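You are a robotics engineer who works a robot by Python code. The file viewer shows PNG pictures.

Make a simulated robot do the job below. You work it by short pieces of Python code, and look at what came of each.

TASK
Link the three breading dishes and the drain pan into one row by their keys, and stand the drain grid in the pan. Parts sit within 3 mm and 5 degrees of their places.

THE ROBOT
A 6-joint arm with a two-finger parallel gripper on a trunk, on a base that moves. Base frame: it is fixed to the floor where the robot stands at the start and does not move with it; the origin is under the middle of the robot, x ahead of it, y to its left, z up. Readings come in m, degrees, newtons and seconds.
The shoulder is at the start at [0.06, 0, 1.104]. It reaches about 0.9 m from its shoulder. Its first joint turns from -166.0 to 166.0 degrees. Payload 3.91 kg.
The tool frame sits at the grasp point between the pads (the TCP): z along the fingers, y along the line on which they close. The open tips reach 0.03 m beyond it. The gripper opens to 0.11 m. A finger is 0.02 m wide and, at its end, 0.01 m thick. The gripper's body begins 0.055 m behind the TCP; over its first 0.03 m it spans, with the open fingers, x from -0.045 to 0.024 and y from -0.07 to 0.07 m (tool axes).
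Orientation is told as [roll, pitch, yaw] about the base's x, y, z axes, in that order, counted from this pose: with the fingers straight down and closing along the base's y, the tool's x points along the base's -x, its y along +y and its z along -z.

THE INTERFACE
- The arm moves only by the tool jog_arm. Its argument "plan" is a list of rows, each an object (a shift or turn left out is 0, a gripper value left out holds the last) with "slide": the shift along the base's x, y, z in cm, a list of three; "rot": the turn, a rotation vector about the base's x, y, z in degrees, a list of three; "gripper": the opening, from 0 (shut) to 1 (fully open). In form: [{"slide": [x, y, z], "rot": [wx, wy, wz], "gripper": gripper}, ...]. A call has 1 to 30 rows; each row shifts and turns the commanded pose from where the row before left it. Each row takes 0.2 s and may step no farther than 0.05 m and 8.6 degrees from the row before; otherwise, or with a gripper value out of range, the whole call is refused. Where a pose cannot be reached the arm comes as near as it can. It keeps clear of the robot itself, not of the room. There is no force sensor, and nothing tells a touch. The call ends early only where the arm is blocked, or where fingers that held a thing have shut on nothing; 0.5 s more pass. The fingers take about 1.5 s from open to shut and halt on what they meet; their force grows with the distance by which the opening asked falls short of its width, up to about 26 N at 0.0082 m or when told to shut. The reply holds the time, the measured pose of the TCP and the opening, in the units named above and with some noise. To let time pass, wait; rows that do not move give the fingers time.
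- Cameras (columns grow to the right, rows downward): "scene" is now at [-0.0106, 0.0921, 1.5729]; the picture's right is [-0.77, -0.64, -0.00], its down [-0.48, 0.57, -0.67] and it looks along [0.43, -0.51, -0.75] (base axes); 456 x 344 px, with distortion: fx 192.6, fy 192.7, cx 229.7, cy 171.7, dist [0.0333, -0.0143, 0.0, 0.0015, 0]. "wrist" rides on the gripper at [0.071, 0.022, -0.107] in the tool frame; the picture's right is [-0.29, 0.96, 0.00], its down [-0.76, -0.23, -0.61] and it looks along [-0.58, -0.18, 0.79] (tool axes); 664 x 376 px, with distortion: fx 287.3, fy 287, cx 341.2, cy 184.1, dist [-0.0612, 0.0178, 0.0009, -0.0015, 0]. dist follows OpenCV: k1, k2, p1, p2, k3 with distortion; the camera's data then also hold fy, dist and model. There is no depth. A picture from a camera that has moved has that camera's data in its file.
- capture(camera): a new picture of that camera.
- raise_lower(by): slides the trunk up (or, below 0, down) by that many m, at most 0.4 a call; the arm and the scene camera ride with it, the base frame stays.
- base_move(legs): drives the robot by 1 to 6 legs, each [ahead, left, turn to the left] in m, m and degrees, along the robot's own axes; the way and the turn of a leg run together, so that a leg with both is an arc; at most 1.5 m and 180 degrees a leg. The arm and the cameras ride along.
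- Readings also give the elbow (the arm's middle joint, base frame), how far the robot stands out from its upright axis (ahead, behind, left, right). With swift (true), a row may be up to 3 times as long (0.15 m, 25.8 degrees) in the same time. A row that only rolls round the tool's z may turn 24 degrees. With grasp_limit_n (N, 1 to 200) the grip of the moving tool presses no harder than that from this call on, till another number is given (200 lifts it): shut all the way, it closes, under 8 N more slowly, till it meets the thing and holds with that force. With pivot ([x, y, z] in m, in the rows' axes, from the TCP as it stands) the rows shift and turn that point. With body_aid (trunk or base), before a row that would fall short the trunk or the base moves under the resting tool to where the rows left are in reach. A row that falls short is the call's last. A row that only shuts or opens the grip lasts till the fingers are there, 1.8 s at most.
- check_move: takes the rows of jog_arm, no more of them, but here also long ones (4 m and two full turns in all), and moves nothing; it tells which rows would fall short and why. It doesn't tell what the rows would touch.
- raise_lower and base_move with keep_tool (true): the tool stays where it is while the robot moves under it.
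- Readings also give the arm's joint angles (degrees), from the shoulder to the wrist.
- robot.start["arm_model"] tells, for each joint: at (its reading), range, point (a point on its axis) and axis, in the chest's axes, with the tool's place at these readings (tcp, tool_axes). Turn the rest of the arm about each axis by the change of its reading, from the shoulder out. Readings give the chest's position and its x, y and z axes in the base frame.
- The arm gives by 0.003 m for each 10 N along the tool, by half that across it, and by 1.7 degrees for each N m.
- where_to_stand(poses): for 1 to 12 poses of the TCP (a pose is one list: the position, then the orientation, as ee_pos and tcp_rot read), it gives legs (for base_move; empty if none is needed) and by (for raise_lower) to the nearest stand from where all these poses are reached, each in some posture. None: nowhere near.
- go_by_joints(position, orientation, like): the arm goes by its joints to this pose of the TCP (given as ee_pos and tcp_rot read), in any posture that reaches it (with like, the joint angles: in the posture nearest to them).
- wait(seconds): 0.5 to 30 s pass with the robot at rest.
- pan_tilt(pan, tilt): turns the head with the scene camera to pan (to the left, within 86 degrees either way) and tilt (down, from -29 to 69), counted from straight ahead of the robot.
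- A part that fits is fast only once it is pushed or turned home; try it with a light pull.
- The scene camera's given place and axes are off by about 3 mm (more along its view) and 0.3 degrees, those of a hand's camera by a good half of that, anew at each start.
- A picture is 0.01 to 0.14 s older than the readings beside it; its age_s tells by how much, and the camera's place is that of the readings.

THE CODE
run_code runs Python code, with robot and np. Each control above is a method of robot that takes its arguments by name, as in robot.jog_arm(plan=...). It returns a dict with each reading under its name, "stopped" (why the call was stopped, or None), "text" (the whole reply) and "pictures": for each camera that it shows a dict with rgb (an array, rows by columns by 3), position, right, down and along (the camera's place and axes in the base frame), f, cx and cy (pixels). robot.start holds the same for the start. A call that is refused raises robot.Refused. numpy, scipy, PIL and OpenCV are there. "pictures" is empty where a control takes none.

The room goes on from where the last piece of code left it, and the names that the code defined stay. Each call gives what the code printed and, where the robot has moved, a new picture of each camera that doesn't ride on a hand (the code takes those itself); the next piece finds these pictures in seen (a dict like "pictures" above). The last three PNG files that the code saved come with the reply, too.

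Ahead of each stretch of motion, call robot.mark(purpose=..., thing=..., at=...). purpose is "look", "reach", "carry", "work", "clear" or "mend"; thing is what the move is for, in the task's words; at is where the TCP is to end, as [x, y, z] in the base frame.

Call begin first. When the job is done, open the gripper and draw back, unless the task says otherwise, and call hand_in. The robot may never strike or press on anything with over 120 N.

Request:
begin()

```text
The code runs in /workdir/runs/start0.
t: 0.0
ee_pos: [-0.1112, -0.3696, 1.1432]
tcp_rot: [0.1, 0.0, -0.1]
width: 0.11
joint angles: [114.8, 18.6, 0.0, 85.4, 0.0, 76.0, -114.8]
elbow: [0.0234, -0.0812, 1.461]
trunk travel left (down, up): [-0.544, 0.046]
robot x, y, heading: [-0.0023, -0.0048, 0.5]
stands out: [0.296, 0.296, 0.296, 0.439]
chest position: [-0.0007, 0.0012, 1.1049]
chest axes: [[1.0, 0.0, 0.0006], [0.0, 1.0, 0.0003], [-0.0006, -0.0003, 1.0]]
head pan, tilt: [-50.0, 48.3]
at 0 s; pictures: scene
```

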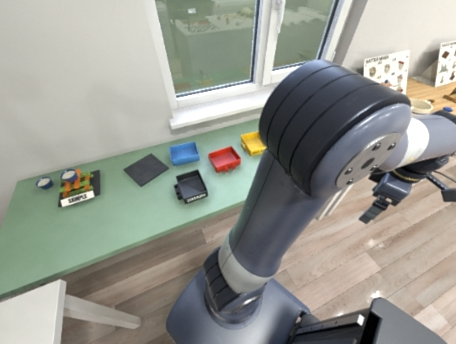

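```python
from PIL import Image
import cv2
s=robot.start
for k,v in s.items():
    if k!='pictures': print(k,v)
for c,p in s['pictures'].items():
    print(c,{k:v for k,v in p.items() if k!='rgb'})
def save(p,name,scale=3,box=None):
    im=Image.fromarray(p['rgb'] if isinstance(p,dict) else p)
    if box: im=im.crop(box)
    im=im.resize((int(im.width*scale),int(im.height*scale)),Image.BICUBIC)
    im.save(name)
r=robot.capture(camera='scene'); sc=r['pictures']['scene']
save(sc,'a.png',3)
save(sc,'b.png',6,(20,110,290,230))
r=robot.capture(camera='wrist'); w=r['pictures']['wrist']
save(w,'c.png',2)
print({k:v for k,v in w.items() if k!='rgb'})
```

```text
stopped None
text t: 0.0
ee_pos: [-0.1112, -0.3696, 1.1432]
tcp_rot: [0.1, 0.0, -0.1]
width: 0.11
joint angles: [114.8, 18.6, 0.0, 85.4, 0.0, 76.0, -114.8]
elbow: [0.0234, -0.0812, 1.461]
trunk travel left (down, up): [-0.544, 0.046]
robot x, y, heading: [-0.0023, -0.0048, 0.5]
stands out: [0.296, 0.296, 0.296, 0.439]
chest position: [-0.0007, 0.0012, 1.1049]
chest axes: [[1.0, 0.0, 0.0006], [0.0, 1.0, 0.0003], [-0.0006, -0.0003, 1.0]]
head pan, tilt: [-50.0, 48.3]
t 0.0
ee_pos [-0.1112, -0.3696, 1.1432]
tcp_rot [0.1, 0.0, -0.1]
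width 0.11
joint angles [114.8, 18.6, 0.0, 85.4, 0.0, 76.0, -114.8]
elbow [0.0234, -0.0812, 1.461]
trunk travel left (down, up) [-0.544, 0.046]
robot x, y, heading [-0.0023, -0.0048, 0.5]
stands out [0.296, 0.296, 0.296, 0.439]
chest position [-0.0007, 0.0012, 1.1049]
chest axes [[1.0, 0.0, 0.0006], [0.0, 1.0, 0.0003], [-0.0006, -0.0003, 1.0]]
head pan, tilt [-50.0, 48.3]
arm_model {'at': [114.81, 18.62, 0.0, 85.39, 0.0, 75.99, -114.81], 'range': [[-164.0, 164.0], [-84.0, 118.0], [0.0, 0.0], [2.0, 152.0], [-164.0, 164.0], [-115.0, 115.0], [-172.0, 172.0]], 'point': [[0.0606, 0.0003, -0.1655], [0.0607, 0.0003, 0.0001], [0.0461, -0.0313, 0.1036], [0.0241, -0.0793, 0.3547], [-0.0167, -0.1674, 0.2996], [-0.1098, -0.3686, 0.2444], [-0.1098, -0.3686, 0.1744]], 'axis': [[-0.0006, -0.0003, -1.0], [0.9077, -0.4196, -0.0004], [0.0, 0.0, 0.0], [0.9077, -0.4196, -0.0004], [-0.4073, -0.8808, -0.2416], [0.9077, -0.4196, -0.0005], [-0.0007, -0.0002, -1.0]], 'slides': [False, False, False, False, False, False, False], 'tcp': [-0.1099, -0.3687, 0.0394], 'tool_axes': [[-1.0, 0.0, 0.0007], [0.0, 1.0, -0.0002], [-0.0007, -0.0002, -1.0]]}
scene {'position': array([-0.0106,  0.0921,  1.5729]), 'right': array([-7.661e-01, -6.427e-01, -7.000e-04]), 'down': array([-0.4797,  0.5724, -0.665 ]), 'along': array([ 0.4278, -0.5091, -0.7468]), 'f': 192.6, 'cx': 229.7, 'cy': 171.7, 'fy': 192.7, 'dist': array([ 0.0333, -0.0143,  0.    ,  0.0015,  0.    ]), 'model': 'radial', 'age_s': 0.042}
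wrist {'position': array([-0.1824, -0.3469,  1.2491]), 'right': array([2.912e-01, 9.567e-01, 5.000e-04]), 'down': array([ 0.7596, -0.2316,  0.6077]), 'along': array([ 0.5816, -0.1765, -0.7942]), 'f': 287.3, 'cx': 341.2, 'cy': 184.1, 'fy': 287.0, 'dist': array([-0.0612,  0.0178,  0.0009, -0.0015,  0.    ]), 'model': 'radial', 'age_s': 0.026}
{'position': array([-0.1824, -0.3469,  1.2491]), 'right': array([2.912e-01, 9.567e-01, 5.000e-04]), 'down': array([ 0.7596, -0.2316,  0.6077]), 'along': array([ 0.5816, -0.1765, -0.7942]), 'f': 287.3, 'cx': 341.2, 'cy': 184.1, 'fy': 287.0, 'dist': array([-0.0612,  0.0178,  0.0009, -0.0015,  0.    ]), 'model': 'radial', 'age_s': 0.026}
at 0 s; pictures: a.png, b.png, c.png
```

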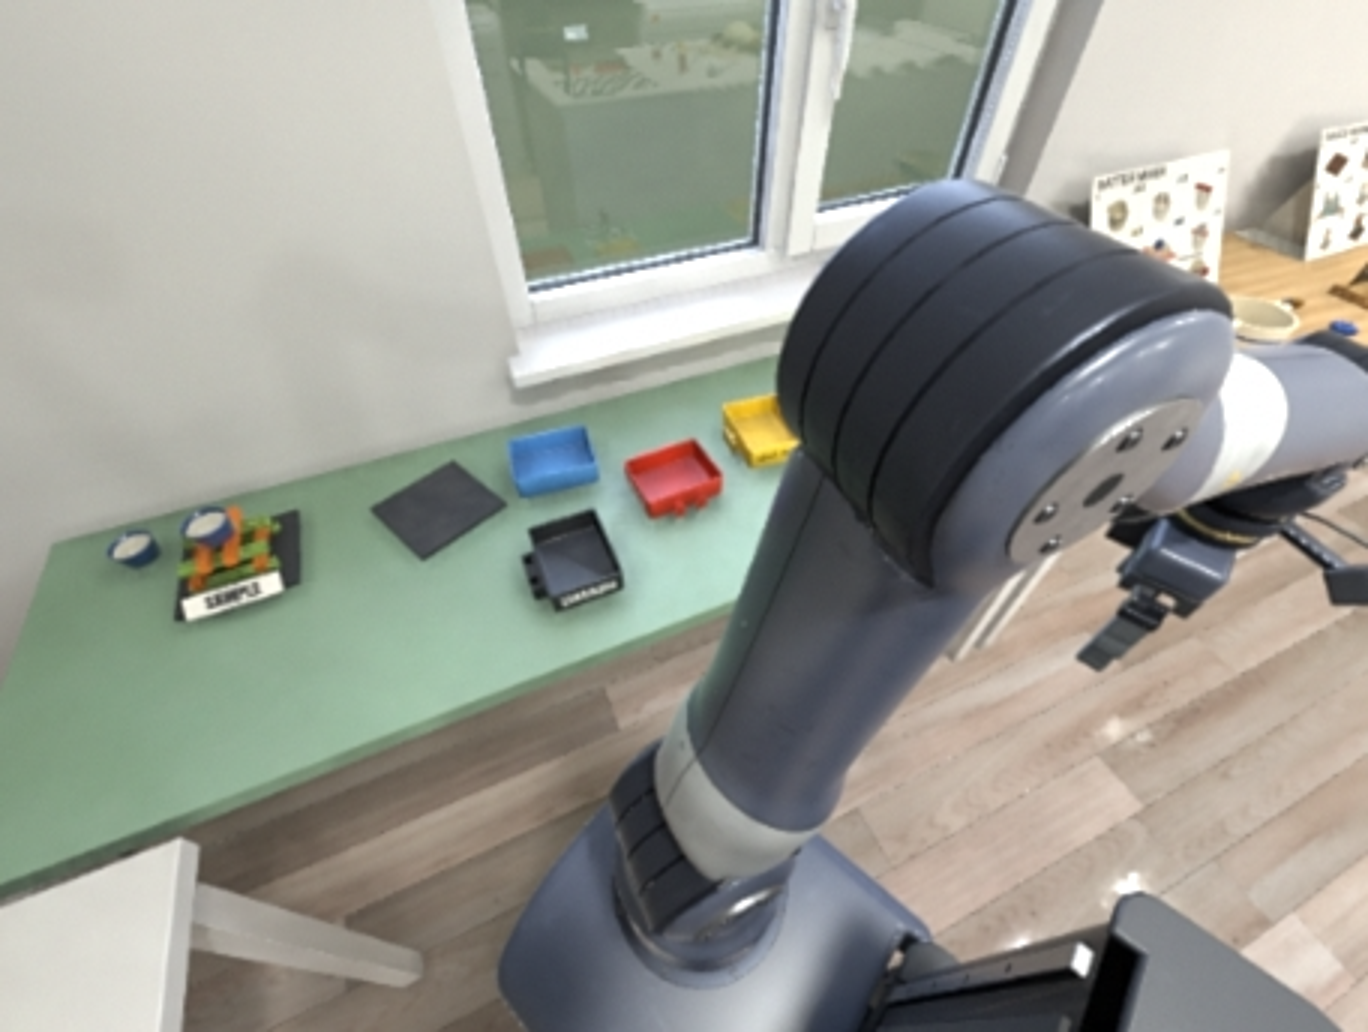

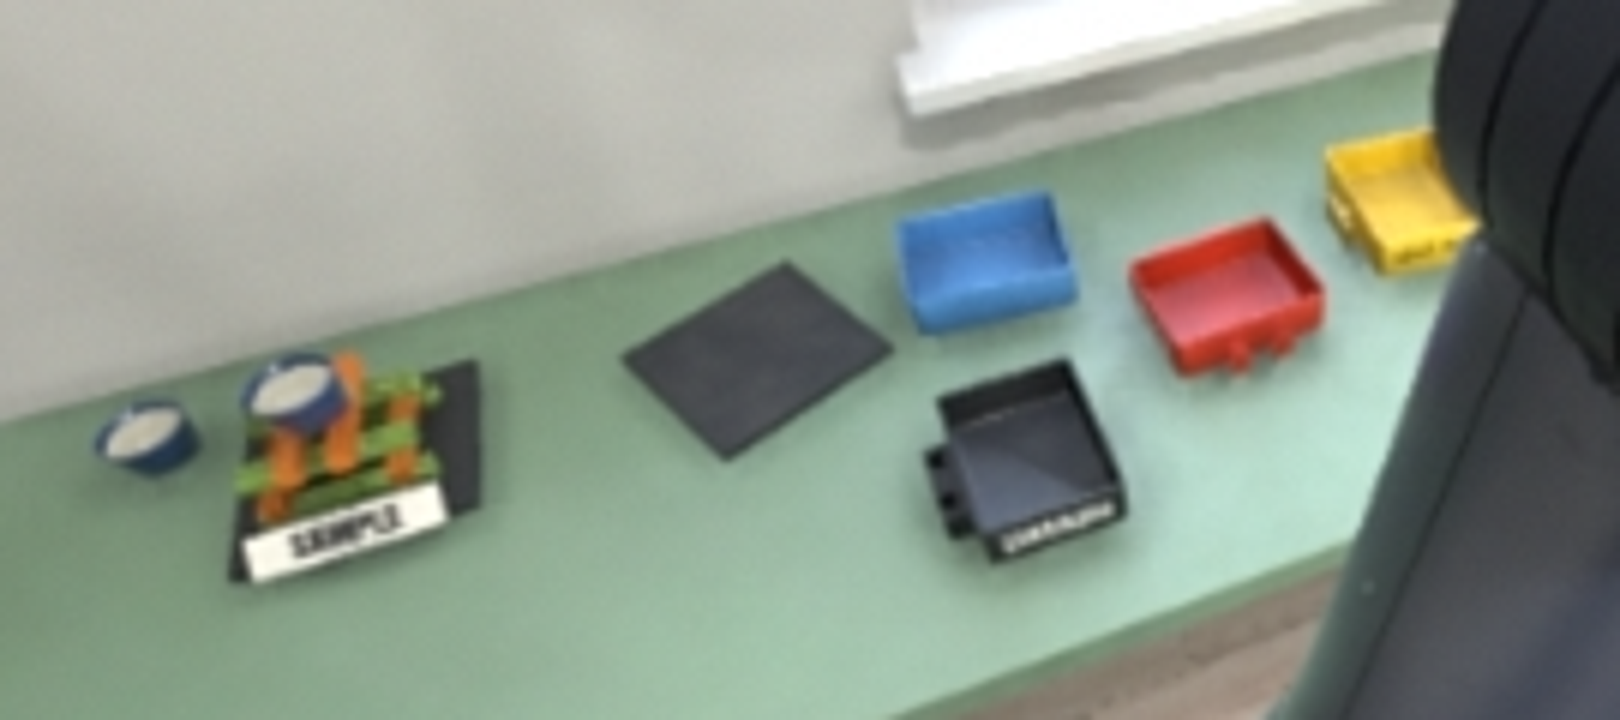

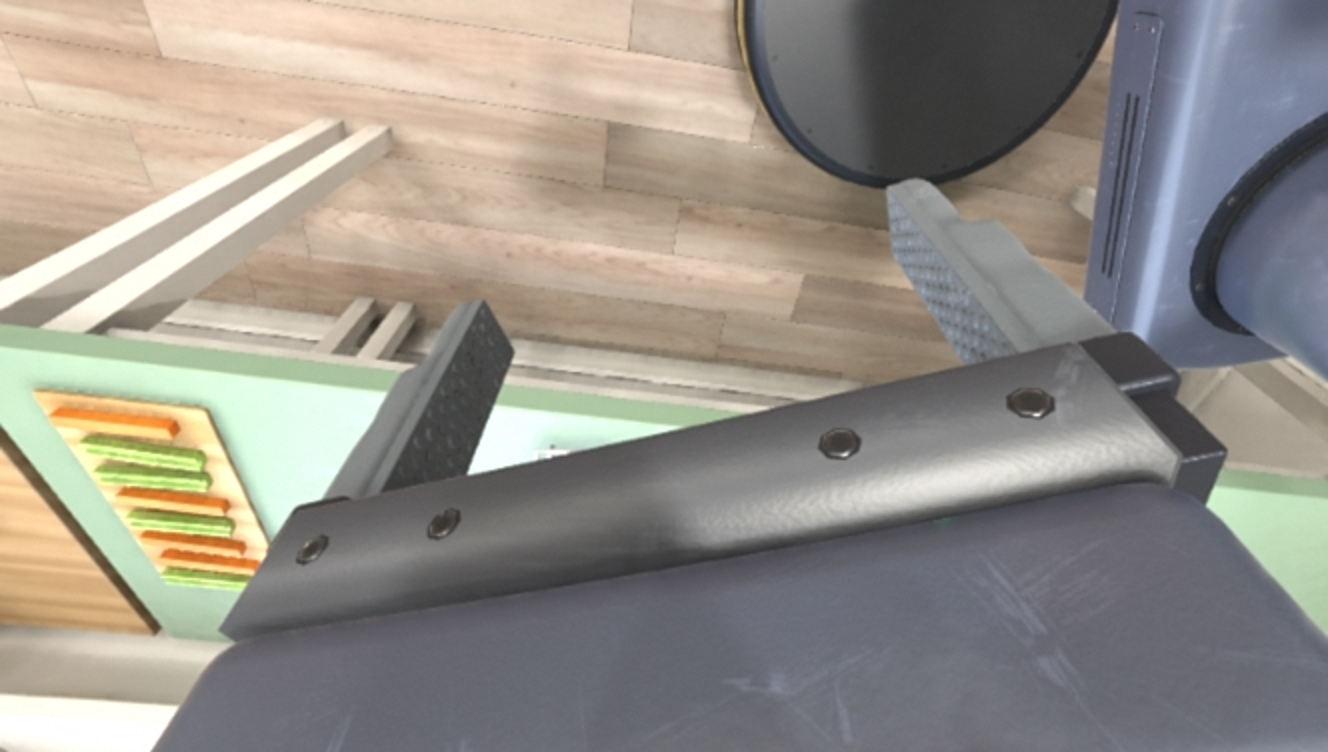

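```python
def K(p): return np.array([[p['f'],0,p['cx']],[0,p.get('fy',p['f']),p['cy']],[0,0,1.]])
def Rc(p): return np.array([p['right'],p['down'],p['along']]).T
def ray(p,uv):
    uv=np.array(uv,float).reshape(-1,1,2)
    n=cv2.undistortPointsIter(uv,K(p),np.array(p['dist'],float),None,None,(cv2.TERM_CRITERIA_COUNT|cv2.TERM_CRITERIA_EPS,50,1e-9)).reshape(-1,2)
    d=np.c_[n,np.ones(len(n))]@Rc(p).T
    return d/np.linalg.norm(d,axis=1,keepdims=True)
def onz(p,uv,z):
    d=ray(p,uv); o=np.array(p['position'])
    return o+d*((z-o[2])/d[:,2])[:,None]
def proj(p,X):
    X=np.array(X,float).reshape(-1,3)
    Xc=(X-np.array(p['position']))@Rc(p)
    uv,_=cv2.projectPoints(Xc,np.zeros(3),np.zeros(3),K(p),np.array(p['dist'],float))
    return uv.reshape(-1,2)
np.set_printoptions(precision=4,suppress=True,linewidth=150)
pts={'blue':(184,153),'red':(224,158),'black':(191,186),'yellow':(253,143),'mat':(146,169),'edge1':(0,294),'edge2':(243,200),'back1':(18,181),'back2':(258,119),'sample':(78,190),'stool':(64,281),'stoolfoot':(138,322)}
for z in (0.7,0.8,0.9):
    print(z)
    for k,v in pts.items(): print(' ',k,onz(sc,v,z)[0])
print(onz(sc,(138,322),0))
for z in (0.7,0.8,0.9):
    print(z,onz(w,[(0,172),(190,194),(360,210),(660,247)],z))
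print(onz(w,[(165,65),(190,70),(183,152)],0))
```

```text
0.7
  blue [ 0.8286 -0.4354  0.7   ]
  red [ 0.5941 -0.5702  0.7   ]
  black [ 0.5883 -0.2781  0.7   ]
  yellow [ 0.5372 -0.8129  0.7   ]
  mat [ 0.8966 -0.1907  0.7   ]
  edge1 [0.7642 0.5504 0.7   ]
  edge2 [ 0.3043 -0.3932  0.7   ]
  back1 [1.3758 0.3328 0.7   ]
  back2 [ 0.6784 -1.0793  0.7   ]
  sample [1.0466 0.1407 0.7   ]
  stool [0.622  0.3696 0.7   ]
  stoolfoot [0.2807 0.2533 0.7   ]
0.8
  blue [ 0.7325 -0.3749  0.8   ]
  red [ 0.5248 -0.4944  0.8   ]
  black [ 0.5197 -0.2357  0.8   ]
  yellow [ 0.4744 -0.7092  0.8   ]
  mat [ 0.7926 -0.1583  0.8   ]
  edge1 [0.6754 0.4979 0.8   ]
  edge2 [ 0.2682 -0.3376  0.8   ]
  back1 [1.2169 0.3052 0.8   ]
  back2 [ 0.5994 -0.9451  0.8   ]
  sample [0.9255 0.1351 0.8   ]
  stool [0.5495 0.3378 0.8   ]
  stoolfoot [0.2473 0.2349 0.8   ]
0.9
  blue [ 0.6364 -0.3145  0.9   ]
  red [ 0.4555 -0.4185  0.9   ]
  black [ 0.4511 -0.1933  0.9   ]
  yellow [ 0.4117 -0.6055  0.9   ]
  mat [ 0.6887 -0.1259  0.9   ]
  edge1 [0.5866 0.4454 0.9   ]
  edge2 [ 0.2321 -0.282   0.9   ]
  back1 [1.0581 0.2776 0.9   ]
  back2 [ 0.5205 -0.8109  0.9   ]
  sample [0.8044 0.1296 0.9   ]
  stool [0.477 0.306 0.9  ]
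  stoolfoot [0.214  0.2164 0.9   ]
[[0.5143 0.3826 0.    ]]
0.7 [[-0.0595 -1.2531  0.7   ]
 [ 0.139  -0.8403  0.7   ]
 [ 0.3147 -0.447   0.7   ]
 [ 0.7408  0.4049  0.7   ]]
0.8 [[-0.0819 -1.0881  0.8   ]
 [ 0.0804 -0.7505  0.8   ]
 [ 0.2242 -0.4288  0.8   ]
 [ 0.5727  0.268   0.8   ]]
0.9 [[-0.1043 -0.923   0.9   ]
 [ 0.0219 -0.6606  0.9   ]
 [ 0.1336 -0.4105  0.9   ]
 [ 0.4045  0.131   0.9   ]]
[[-0.0957 -1.153   0.    ]
 [-0.0441 -1.0625  0.    ]
 [ 0.2978 -1.3379  0.    ]]
at 0 s; pictures: none, as the robot has not moved
```

```python
from scipy.spatial.transform import Rotation as Ro, Slerp
R0=np.diag([-1.,1,-1])
def Rt(rpy): return Ro.from_euler('xyz',rpy,degrees=True).as_matrix()@R0
def rpy_of(R): return Ro.from_matrix(R@R0.T).as_euler('xyz',degrees=True)
TH=np.radians(-26); U=np.array([np.cos(TH),np.sin(TH),0]); V=np.array([-np.sin(TH),np.cos(TH),0]); Z=np.array([0,0,1.])
def T(u,v,z): return u*U+v*V+z*Z
def uvz(X): X=np.array(X); return np.stack([X@U,X@V,X@Z],-1)
cmd={'p':np.array(s['ee_pos']),'R':Rt(s['tcp_rot']),'g':1.0}
def rows_to(p,rpy=None,g=None,vmax=0.04,wmax=7.5,n=None,start=None):
    st=start or cmd
    p=np.array(p,float); R=st['R'] if rpy is None else Rt(rpy)
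    dp=p-st['p']; rv=Ro.from_matrix(R@st['R'].T).as_rotvec(degrees=True)
    need=max(np.linalg.norm(dp)/vmax,np.linalg.norm(rv)/wmax)
    if n is None:
        n=1
        while True:
            wts=np.minimum(1,np.minimum(np.arange(1,n+1),np.arange(n,0,-1))/2.5)
            if wts.sum()>=need: break
            n+=1
    wts=np.minimum(1,np.minimum(np.arange(1,n+1),np.arange(n,0,-1))/2.5); wts=wts/wts.sum()
    rows=[]; c=0
    for a in wts:
        c+=a
        r={'slide':(dp*a*100).tolist(),'rot':(rv*a).tolist()}
        if g is not None: r['gripper']=float(np.clip(st['g']+(g-st['g'])*min(1,c*1.3),0,1))
        rows.append(r)
    return rows,{'p':p,'R':R,'g':st['g'] if g is None else g}
def show(r):
    print({k:r.get(k) for k in ('t','ee_pos','tcp_rot','width','joint angles','stopped')})
def run(rows,end):
    global last
    r=robot.jog_arm(plan=rows); cmd.update(end); last=r; show(r)
    if r['stopped']: print(r['text'])
    return r
def go(p,rpy=None,g=None,**k):
    rows,end=rows_to(p,rpy,g,**k); return run(rows,end)
pics={}
def snap(name,cam='wrist',n=4):
    ps=[robot.capture(camera=cam) for i in range(n)]
    p=dict(ps[-1]['pictures'][cam])
    p['rgb']=np.mean([q['pictures'][cam]['rgb'].astype(float) for q in ps],0).round().astype(np.uint8)
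    for k in ('position','right','down','along'): p[k]=np.mean([q['pictures'][cam][k] for q in ps],0)
    if 'ee_pos' in ps[-1]:
        p['ee']=np.mean([q['ee_pos'] for q in ps],0); p['rot']=ps[-1]['tcp_rot']
    pics[name]=p; return p
tgt=T(0.50,-0.22,1.15)
rows,end=rows_to(tgt,[0,-3,-26])
print(len(rows),robot.check_move(plan=rows)['text'])
robot.mark(purpose='look',thing='breading dishes, drain pan and drain grid',at=tgt.tolist())
r=run(rows,end); print(r['text'],r['pictures'].keys())
p=snap('w1'); save(p,'a.png',2.4)
p=snap('s1','scene'); save(p,'b.png',3)
```

```text
14 every row is in reach
{'t': 3.5, 'ee_pos': [0.3556, -0.4162, 1.1497], 'tcp_rot': [-0.1, -2.7, -25.7], 'width': 0.11, 'joint angles': [55.3, 32.6, 0.0, 64.7, 1.3, 80.2, -29.7], 'stopped': None}
t: 3.5
ee_pos: [0.3556, -0.4162, 1.1497]
tcp_rot: [-0.1, -2.7, -25.7]
width: 0.11
joint angles: [55.3, 32.6, 0.0, 64.7, 1.3, 80.2, -29.7]
elbow: [0.1534, -0.14, 1.4274]
joints allow a turn about the tool's z of: [200.0, -140.0]
trunk travel left (down, up): [-0.544, 0.046]
robot x, y, heading: [-0.0023, -0.0048, 0.5]
stands out: [0.403, 0.296, 0.296, 0.484]
chest position: [0.0006, -0.0014, 1.1044]
chest axes: [[1.0, 0.0, -0.0004], [0.0, 1.0, 0.0005], [0.0004, -0.0005, 1.0]]
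head pan, tilt: [-50.0, 48.3] dict_keys([])
at 3 s; pictures: scene, a.png, b.png
```

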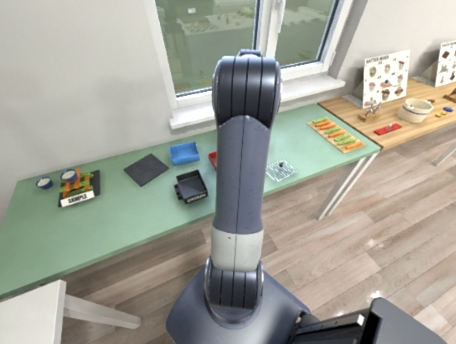

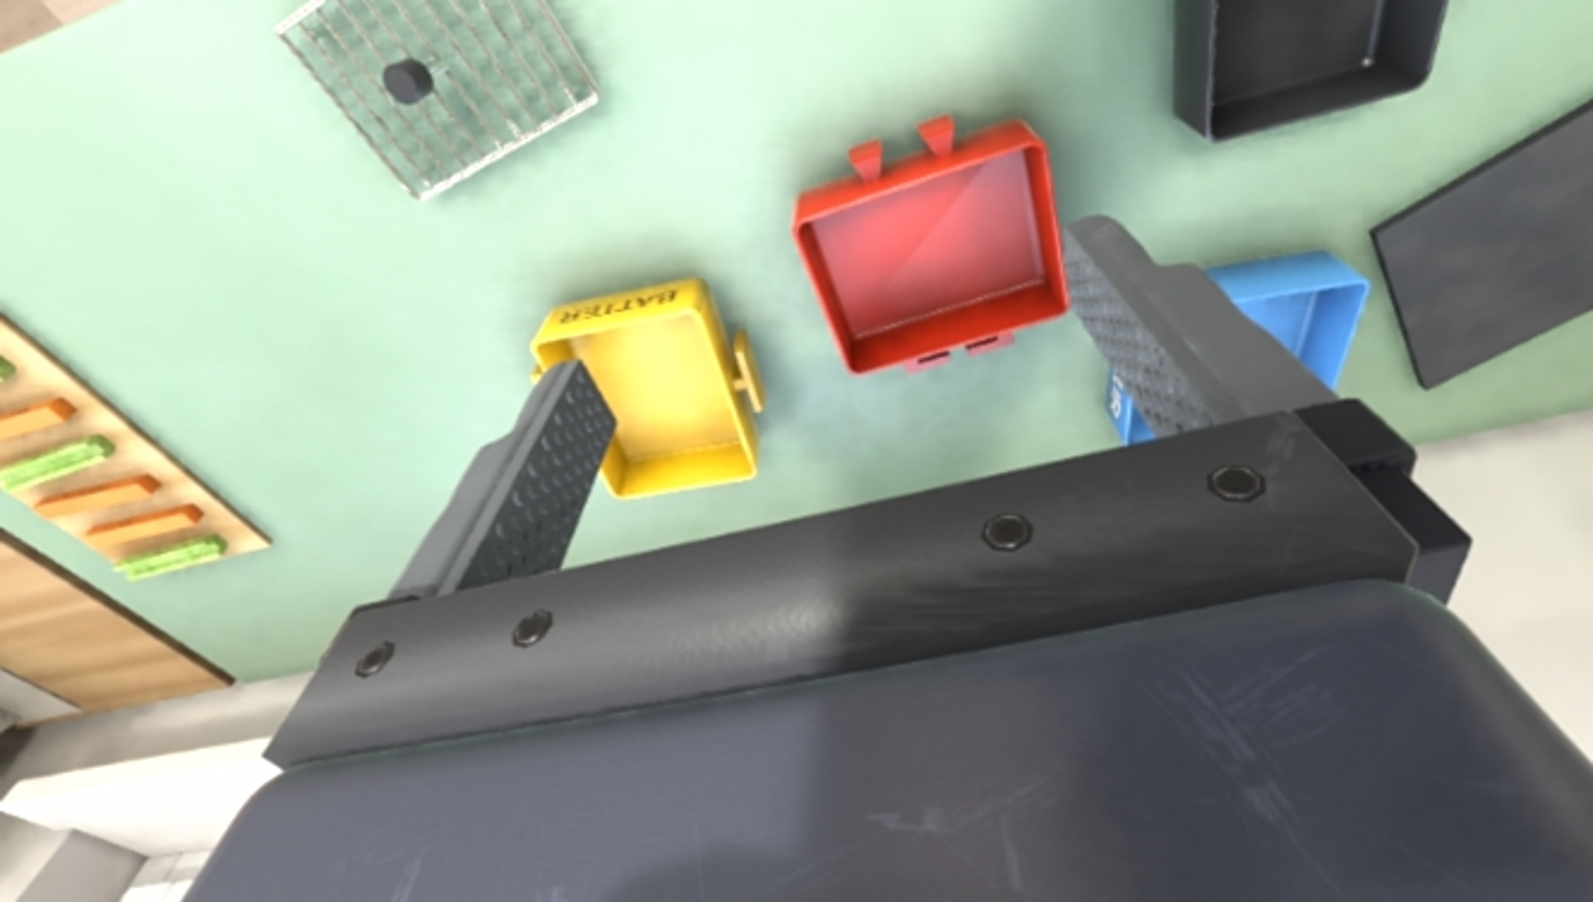

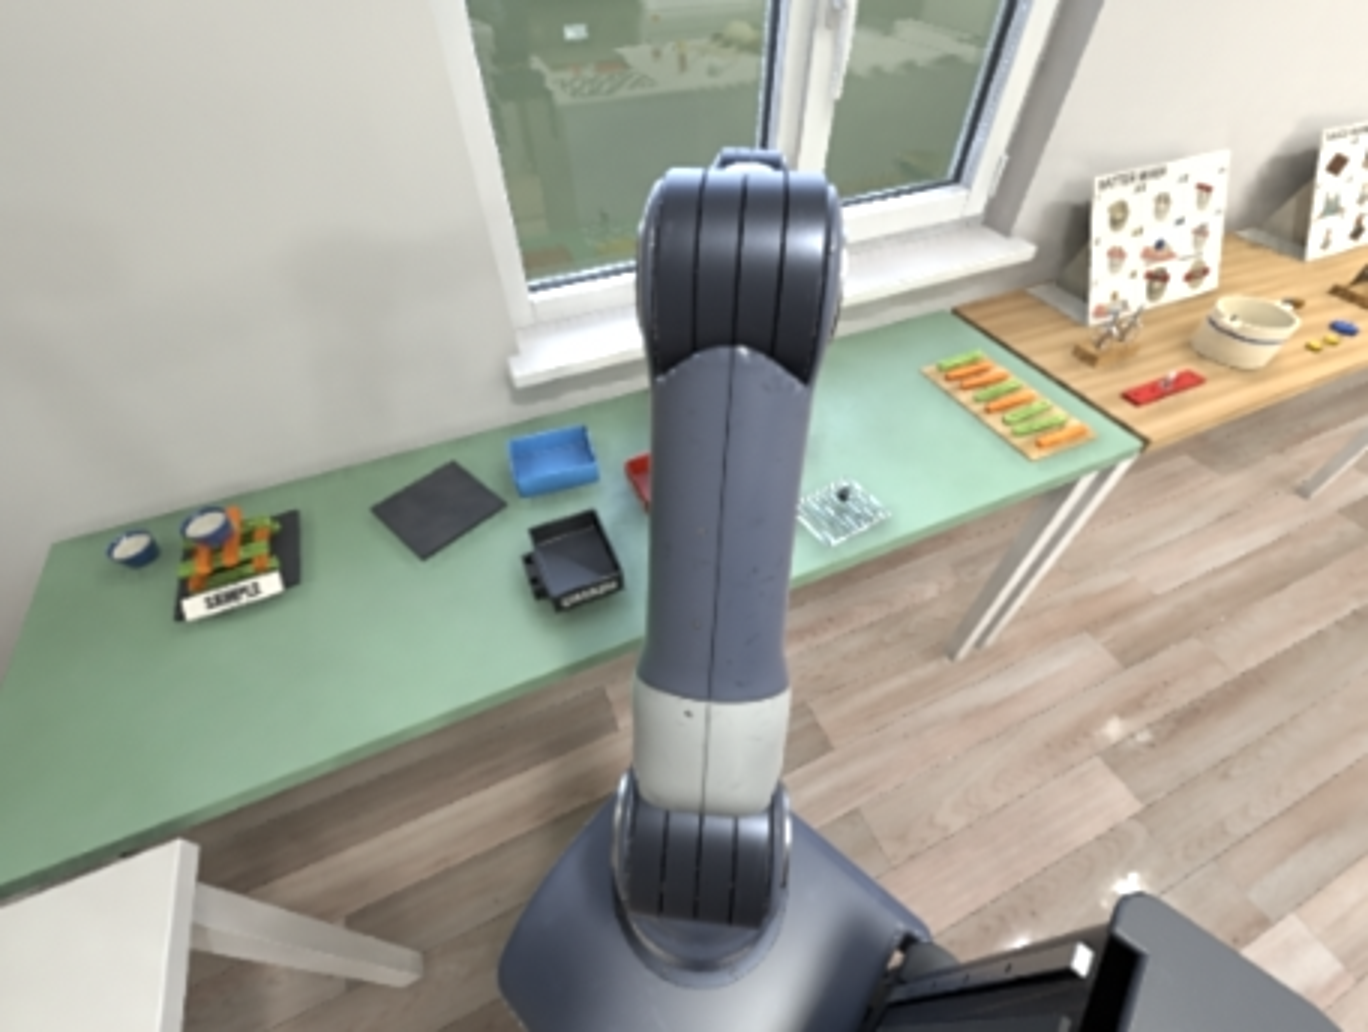

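```python
p=snap('w1',n=8)
def savez(p,name,box,scale,gamma=1):
    a=p['rgb'] if isinstance(p,dict) else p
    a=(255*(a/255.)**gamma).astype(np.uint8)
    im=Image.fromarray(a).crop(box); im=im.resize((im.width*scale,im.height*scale),Image.LANCZOS); im.save(name)
savez(p,'a.png',(320,35,460,170),8)
savez(p,'b.png',(205,100,335,220),8)
savez(p,'c.png',(105,0,265,100),8)
print(p.keys())
```

```text
dict_keys(['position', 'right', 'down', 'along', 'f', 'cx', 'cy', 'fy', 'dist', 'model', 'age_s', 'rgb'])
at 3 s; pictures: a.png, b.png, c.png
```

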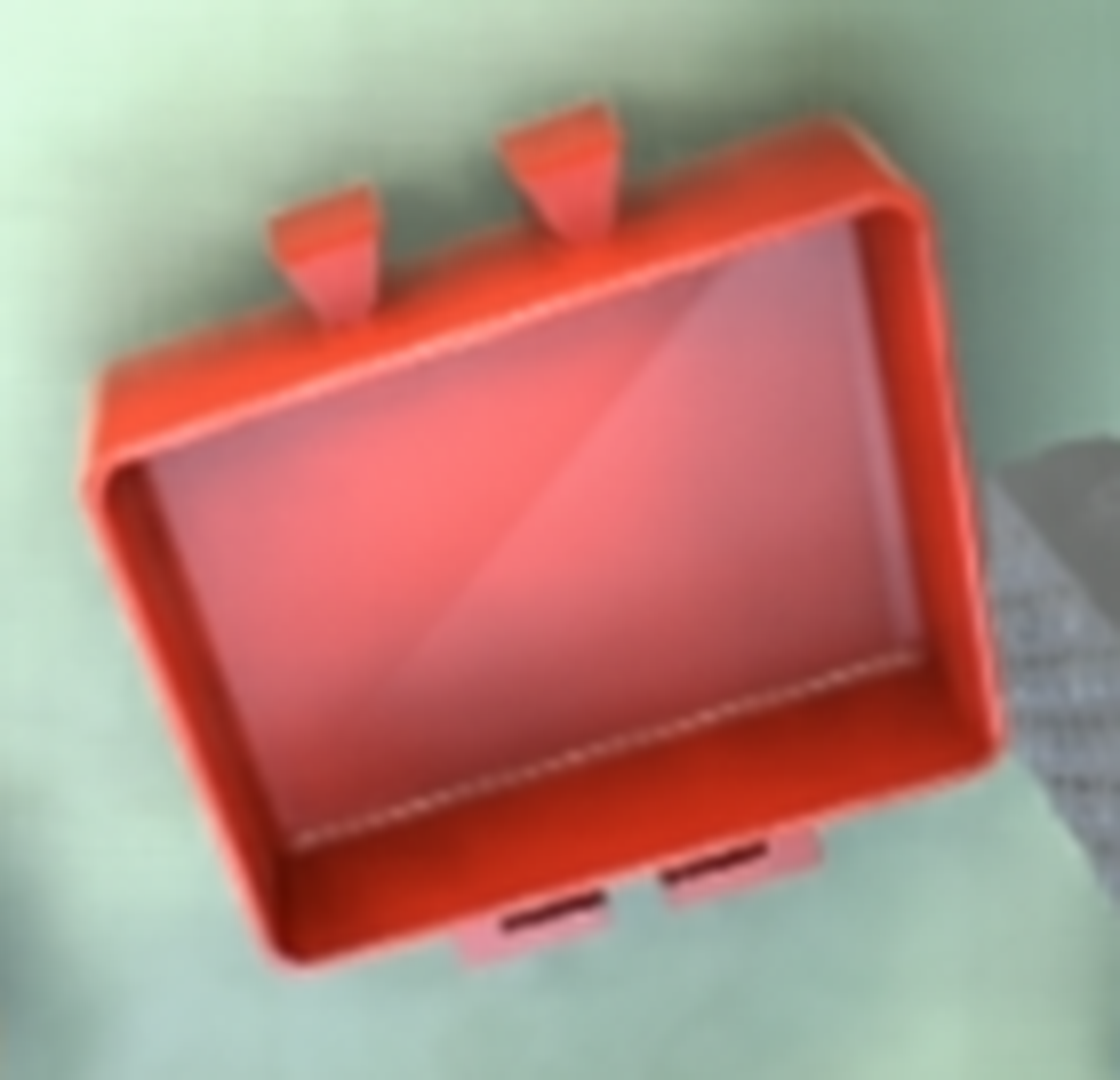

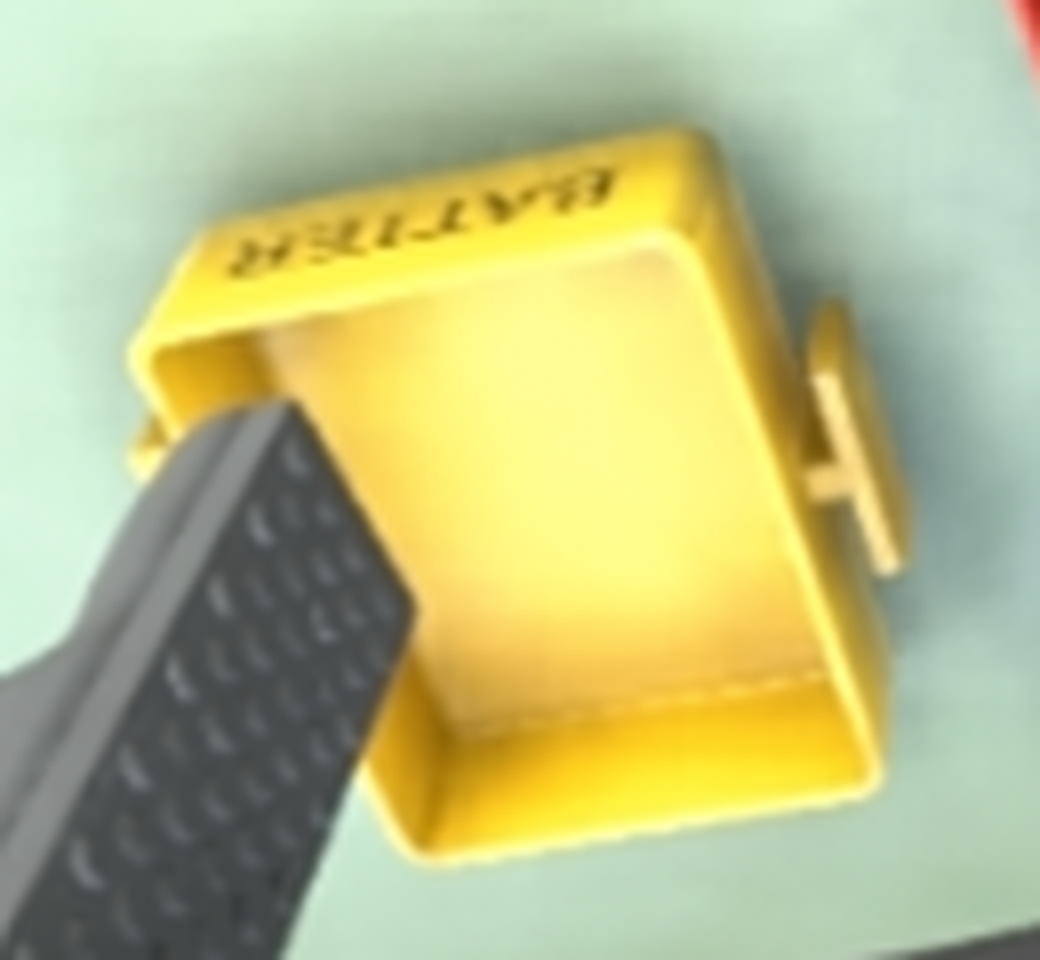

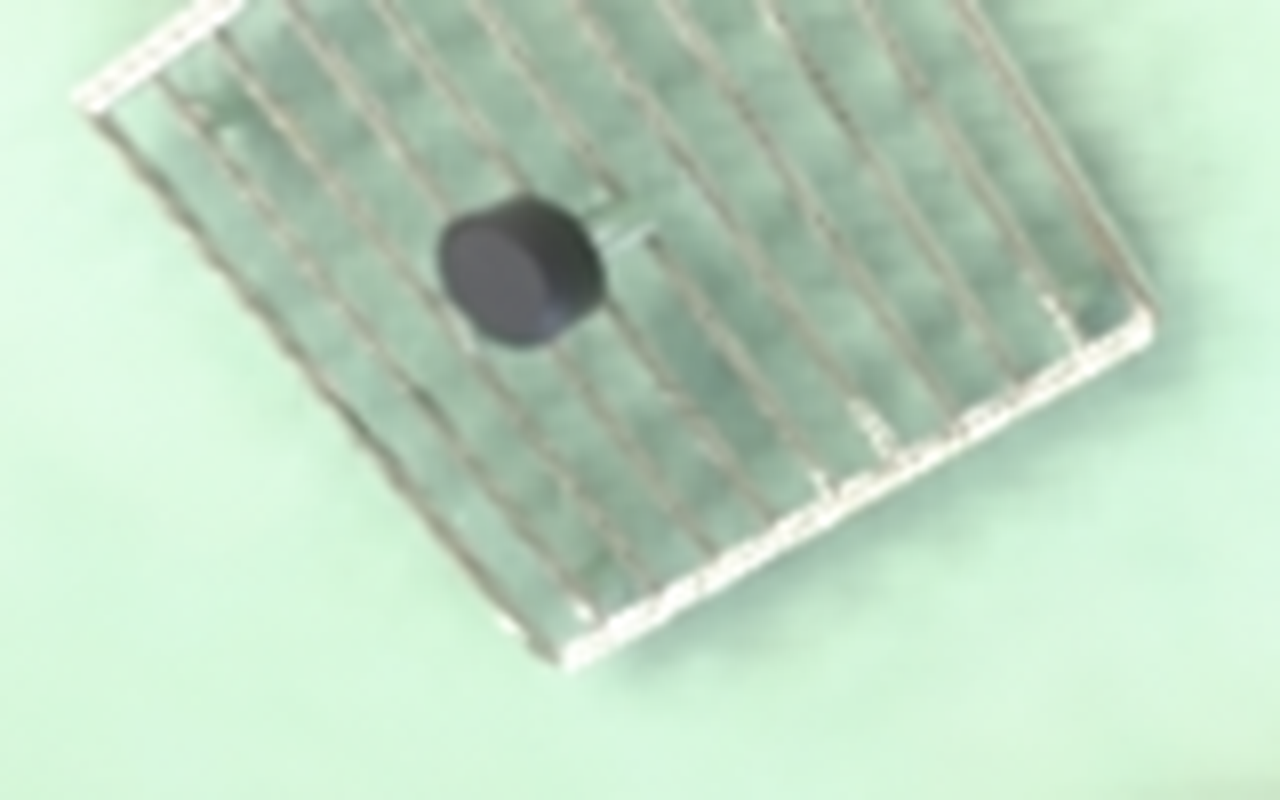

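```python
def tri(obs):
    A=np.zeros((3,3)); b=np.zeros(3)
    for p,uv in obs:
        d=ray(p,uv)[0]; M=np.eye(3)-np.outer(d,d); A+=M; b+=M@p['position']
    X=np.linalg.solve(A,b)
    return X,[np.round(proj(p,X)[0]-uv,1) for p,uv in obs]
w1=pics['w1']; s1=pics['s1']; pics['s0']=sc; pics['w0']=w
def zz(x,y,box,scale): return (box[0]+(x+.5)/scale-.5,box[1]+(y+.5)/scale-.5)
sb=(20,110)
print('mat',tri([(sc,zz(895,349,sb,6)),(w1,zz(1372,232,(0,0),2.4))]))
print('mat',tri([(sc,zz(787,260,sb,6)),(w1,zz(1428,387,(0,0),2.4))]))
print('board',tri([(s1,zz(920,369,(0,0),3)),(w1,zz(271,543,(0,0),2.4))]))
print('tablecorner',tri([(s1,zz(951,309,(0,0),3)),(w1,zz(236,684,(0,0),2.4))]))
print('red rim',tri([(sc,zz(1270,218,sb,6)),(w1,zz(285,970,(320,35),8))]))
print('red rim',tri([(sc,zz(1130,266,sb,6)),(w1,zz(1000,760,(320,35),8))]))
print('knob',tri([(s1,zz(845,490,(0,0),3)),(w1,zz(490,283,(105,0),8))]))
print(uvz(onz(s1,[(60,279),(64,282),(60,343),(0,300),(381,147),(0,294),(243,200)],0.8)))
def top(p,z,u0,u1,v0,v1,res=0.001,gamma=1,grid=0.05):
    us=np.arange(u1,u0,-res); vs=np.arange(v1,v0,-res)
    uu,vv=np.meshgrid(us,vs,indexing='ij')
    X=uu[...,None]*U+vv[...,None]*V+z*Z
    uv=fproj(p,X.reshape(-1,3)).reshape(*uu.shape,2).astype(np.float32)
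    im=cv2.remap((255*(p['rgb']/255.)**gamma).astype(np.uint8),uv[...,0],uv[...,1],cv2.INTER_CUBIC)
    if grid:
        for u in np.arange(np.ceil(u0/grid)*grid,u1,grid):
            y=int(round((u1-u)/res)); cv2.line(im,(0,y),(12,y),(255,255,255),1); cv2.putText(im,'%.2f'%u,(14,y+4),0,0.4,(255,0,255),1)
            for v in np.arange(np.ceil(v0/grid)*grid,v1,grid):
                cv2.circle(im,(int(round((v1-v)/res)),y),1,(255,0,255),-1)
        for v in np.arange(np.ceil(v0/grid)*grid,v1,grid):
            x=int(round((v1-v)/res)); cv2.line(im,(x,0),(x,12),(255,255,255),1); cv2.putText(im,'%.2f'%v,(x-18,24),0,0.4,(255,0,255),1)
    return im
def fproj(p,X):
    Xc=(np.asarray(X,float).reshape(-1,3)-p['position'])@Rc(p)
    zc=np.maximum(Xc[:,2],1e-4); x=Xc[:,0]/zc; y=Xc[:,1]/zc
    k1,k2,p1,p2,k3=p['dist']; r2=x*x+y*y; f=1+k1*r2+k2*r2*r2
    xd=x*f+2*p1*x*y+p2*(r2+2*x*x); yd=y*f+p1*(r2+2*y*y)+2*p2*x*y
    out=np.c_[p['f']*xd+p['cx'],p['fy']*yd+p['cy']]
    out[r2>3.2]=-1000
    return out
Image.fromarray(top(w1,0.845,0.35,0.98,-0.85,0.3,0.0008)).save('a.png')
Image.fromarray(top(sc,0.845,0.35,0.98,-0.85,0.3,0.0008)).save('b.png')
s1=snap('s1','scene',12)
savez(s1,'c.png',(160,135,230,210),14,0.6)
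```

```text
mat (array([ 0.6512, -0.2175,  0.8586]), [array([0. , 0.1]), array([0.2, 0.2])])
mat (array([ 0.8047, -0.221 ,  0.8645]), [array([0.2, 0.3]), array([0.5, 0.9])])
board (array([ 0.3007, -1.0484,  0.8383]), [array([-0.3,  0.8]), array([-1.4,  2.1])])
tablecorner (array([ 0.3672, -1.381 ,  0.8162]), [array([-0. ,  0.2]), array([-0.2,  0.7])])
red rim (array([ 0.4831, -0.5055,  0.9074]), [array([-0.4, -0.2]), array([-1.2, -0.8])])
red rim (array([ 0.5379, -0.3869,  0.9024]), [array([-0.2, -0.2]), array([-0.7, -0.7])])
knob (array([ 0.2171, -0.5525,  0.913 ]), [array([-0.9,  0.4]), array([-4.4,  0.9])])
[[ 0.3594  0.5582  0.8   ]
 [ 0.3427  0.5442  0.8   ]
 [ 0.1627  0.5387  0.8   ]
 [ 0.3678  0.7386  0.8   ]
 [ 0.3933 -1.1011  0.8   ]
 [ 0.3892  0.7434  0.8   ]
 [ 0.3896 -0.1854  0.8   ]]
at 3 s; pictures: a.png, b.png, c.png
```

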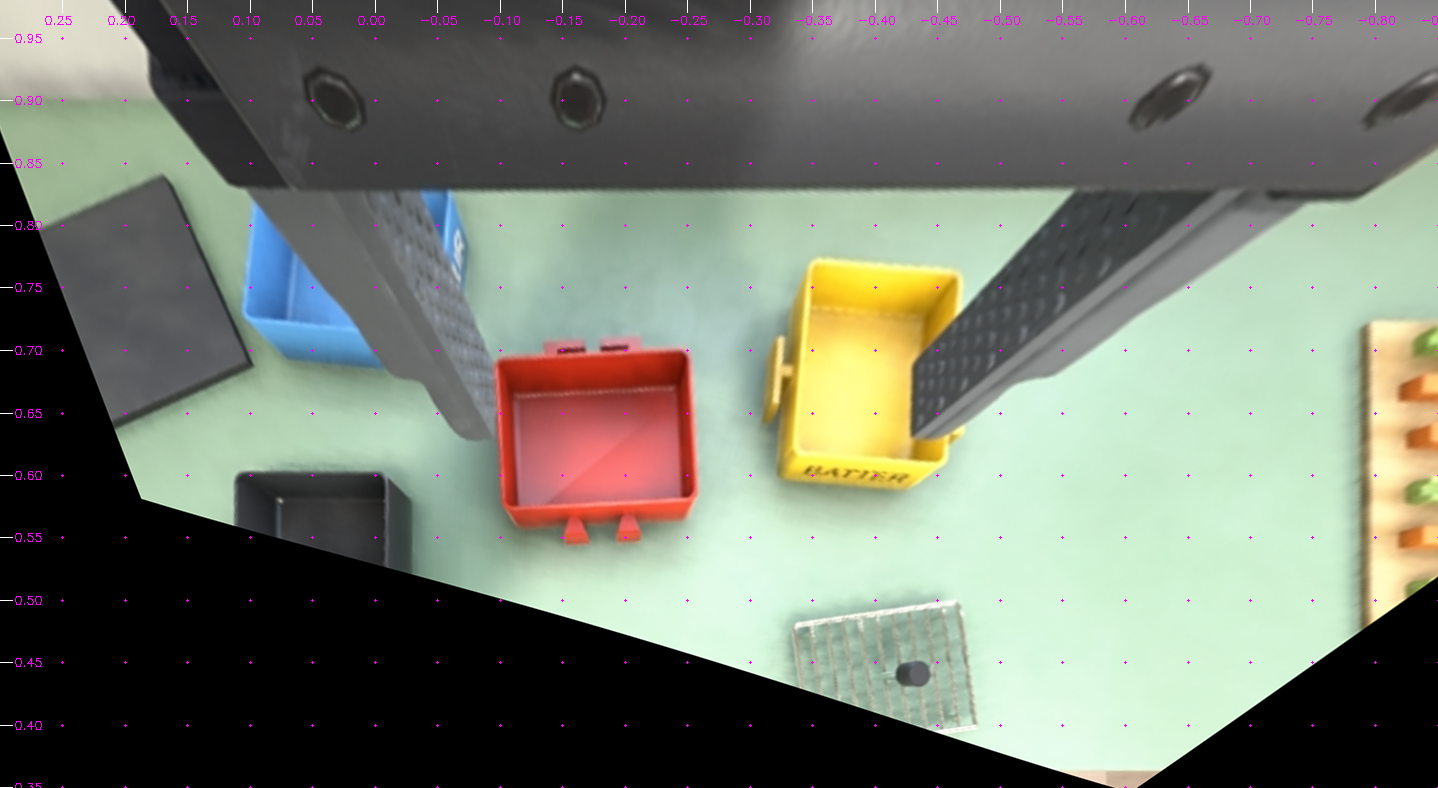

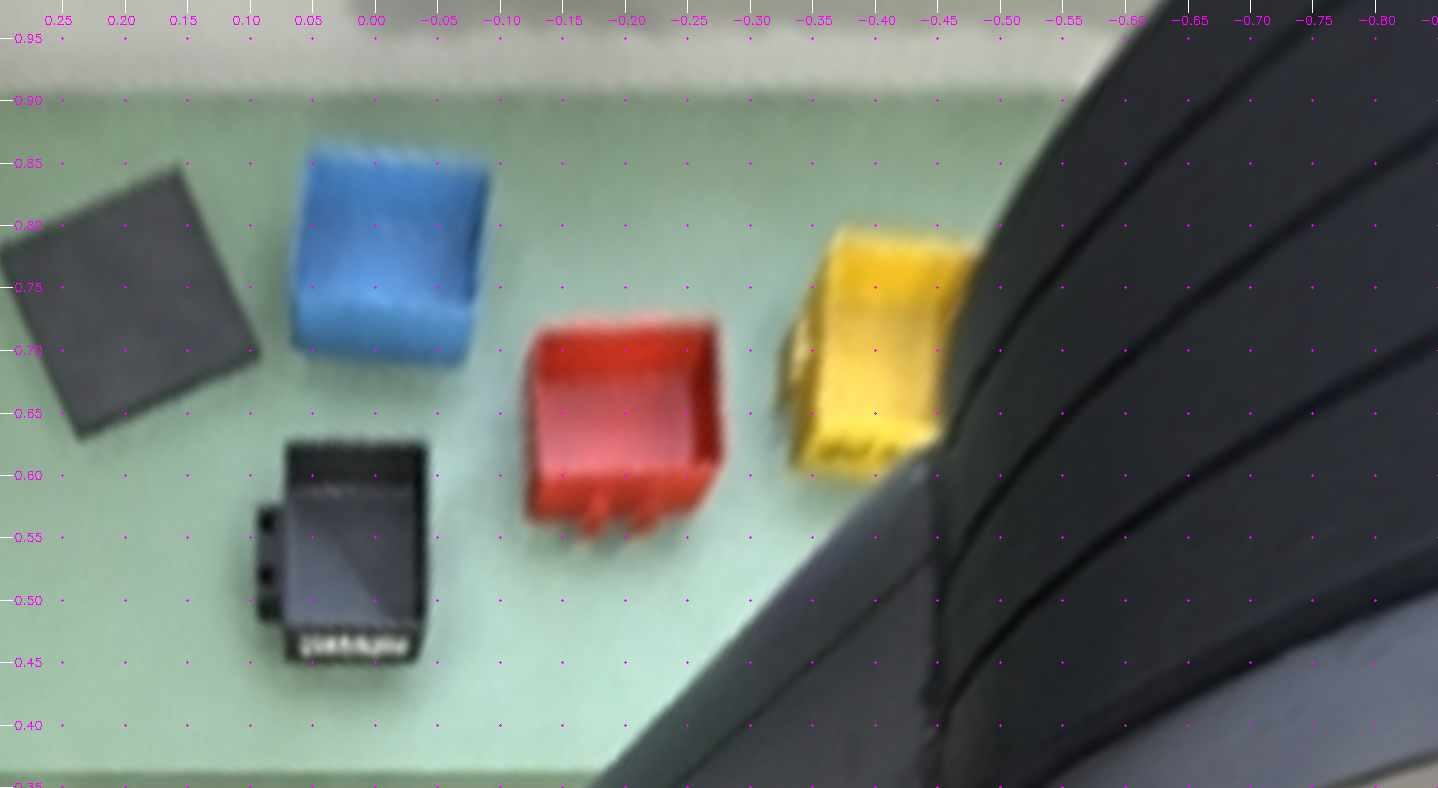

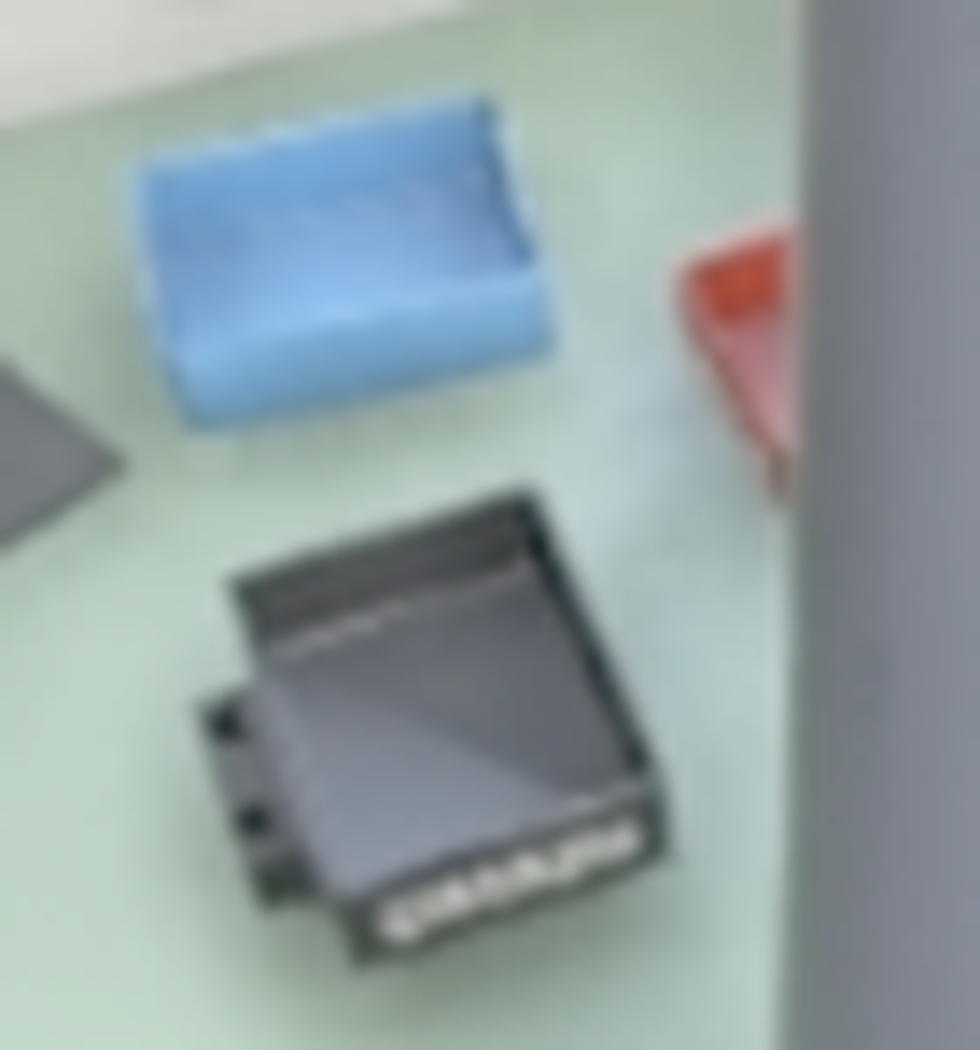

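```python
for z in (0.94,0.9,0.85):
    print(z,uvz(onz(s1,[(167,320),(172,305),(203,267),(235,250),(262,270),(307,308)],z)))
for z in (0.94,0.9,0.85):
    print(z,onz(w,[(545,150),(560,0),(590,180),(640,178)],z))
poses=[list(T(0.79,0.0,0.89))+[0,0,58],list(T(0.79,0.0,1.0))+[0,0,58],list(T(0.65,-0.55,0.89))+[0,0,-30],list(T(0.65,-0.55,1.0))+[0,0,-30],list(T(0.51,0.07,0.89))+[0,0,-26],list(T(0.44,-0.40,0.9))+[0,0,-26]]
print(robot.where_to_stand(poses=poses)['text'])
Image.fromarray(top(w1,0.878,0.45,0.8,-0.5,0.12,0.0004)).save('a.png')
Image.fromarray(top(s1,0.878,0.40,0.8,-0.5,0.12,0.0004,0.6)).save('b.png')
```

```text
0.94 [[ 0.063   0.2072  0.94  ]
 [ 0.0894  0.1883  0.94  ]
 [ 0.145   0.0816  0.94  ]
 [ 0.151  -0.0286  0.94  ]
 [ 0.0651 -0.0779  0.94  ]
 [-0.0631 -0.1404  0.94  ]]
0.9 [[ 0.0701  0.2153  0.9   ]
 [ 0.0981  0.1953  0.9   ]
 [ 0.1572  0.0818  0.9   ]
 [ 0.1635 -0.0354  0.9   ]
 [ 0.0723 -0.0878  0.9   ]
 [-0.0641 -0.1542  0.9   ]]
0.85 [[ 0.0789  0.2255  0.85  ]
 [ 0.109   0.204   0.85  ]
 [ 0.1724  0.0821  0.85  ]
 [ 0.1793 -0.0438  0.85  ]
 [ 0.0813 -0.1002  0.85  ]
 [-0.0652 -0.1715  0.85  ]]
0.94 [[ 0.0672 -0.1501  0.94  ]
 [-0.1049 -0.1549  0.94  ]
 [ 0.1381 -0.0806  0.94  ]
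 [ 0.1556 -0.0104  0.94  ]]
0.9 [[ 0.0995 -0.1246  0.9   ]
 [-0.0949 -0.1301  0.9   ]
 [ 0.1796 -0.0461  0.9   ]
 [ 0.1993  0.0331  0.9   ]]
0.85 [[ 0.1399 -0.0928  0.85  ]
 [-0.0823 -0.099   0.85  ]
 [ 0.2315 -0.003   0.85  ]
 [ 0.254   0.0876  0.85  ]]
legs: [[0.225, -0.3, 0.0]]
by: -0.2
at 3 s; pictures: scene, a.png, b.png
```

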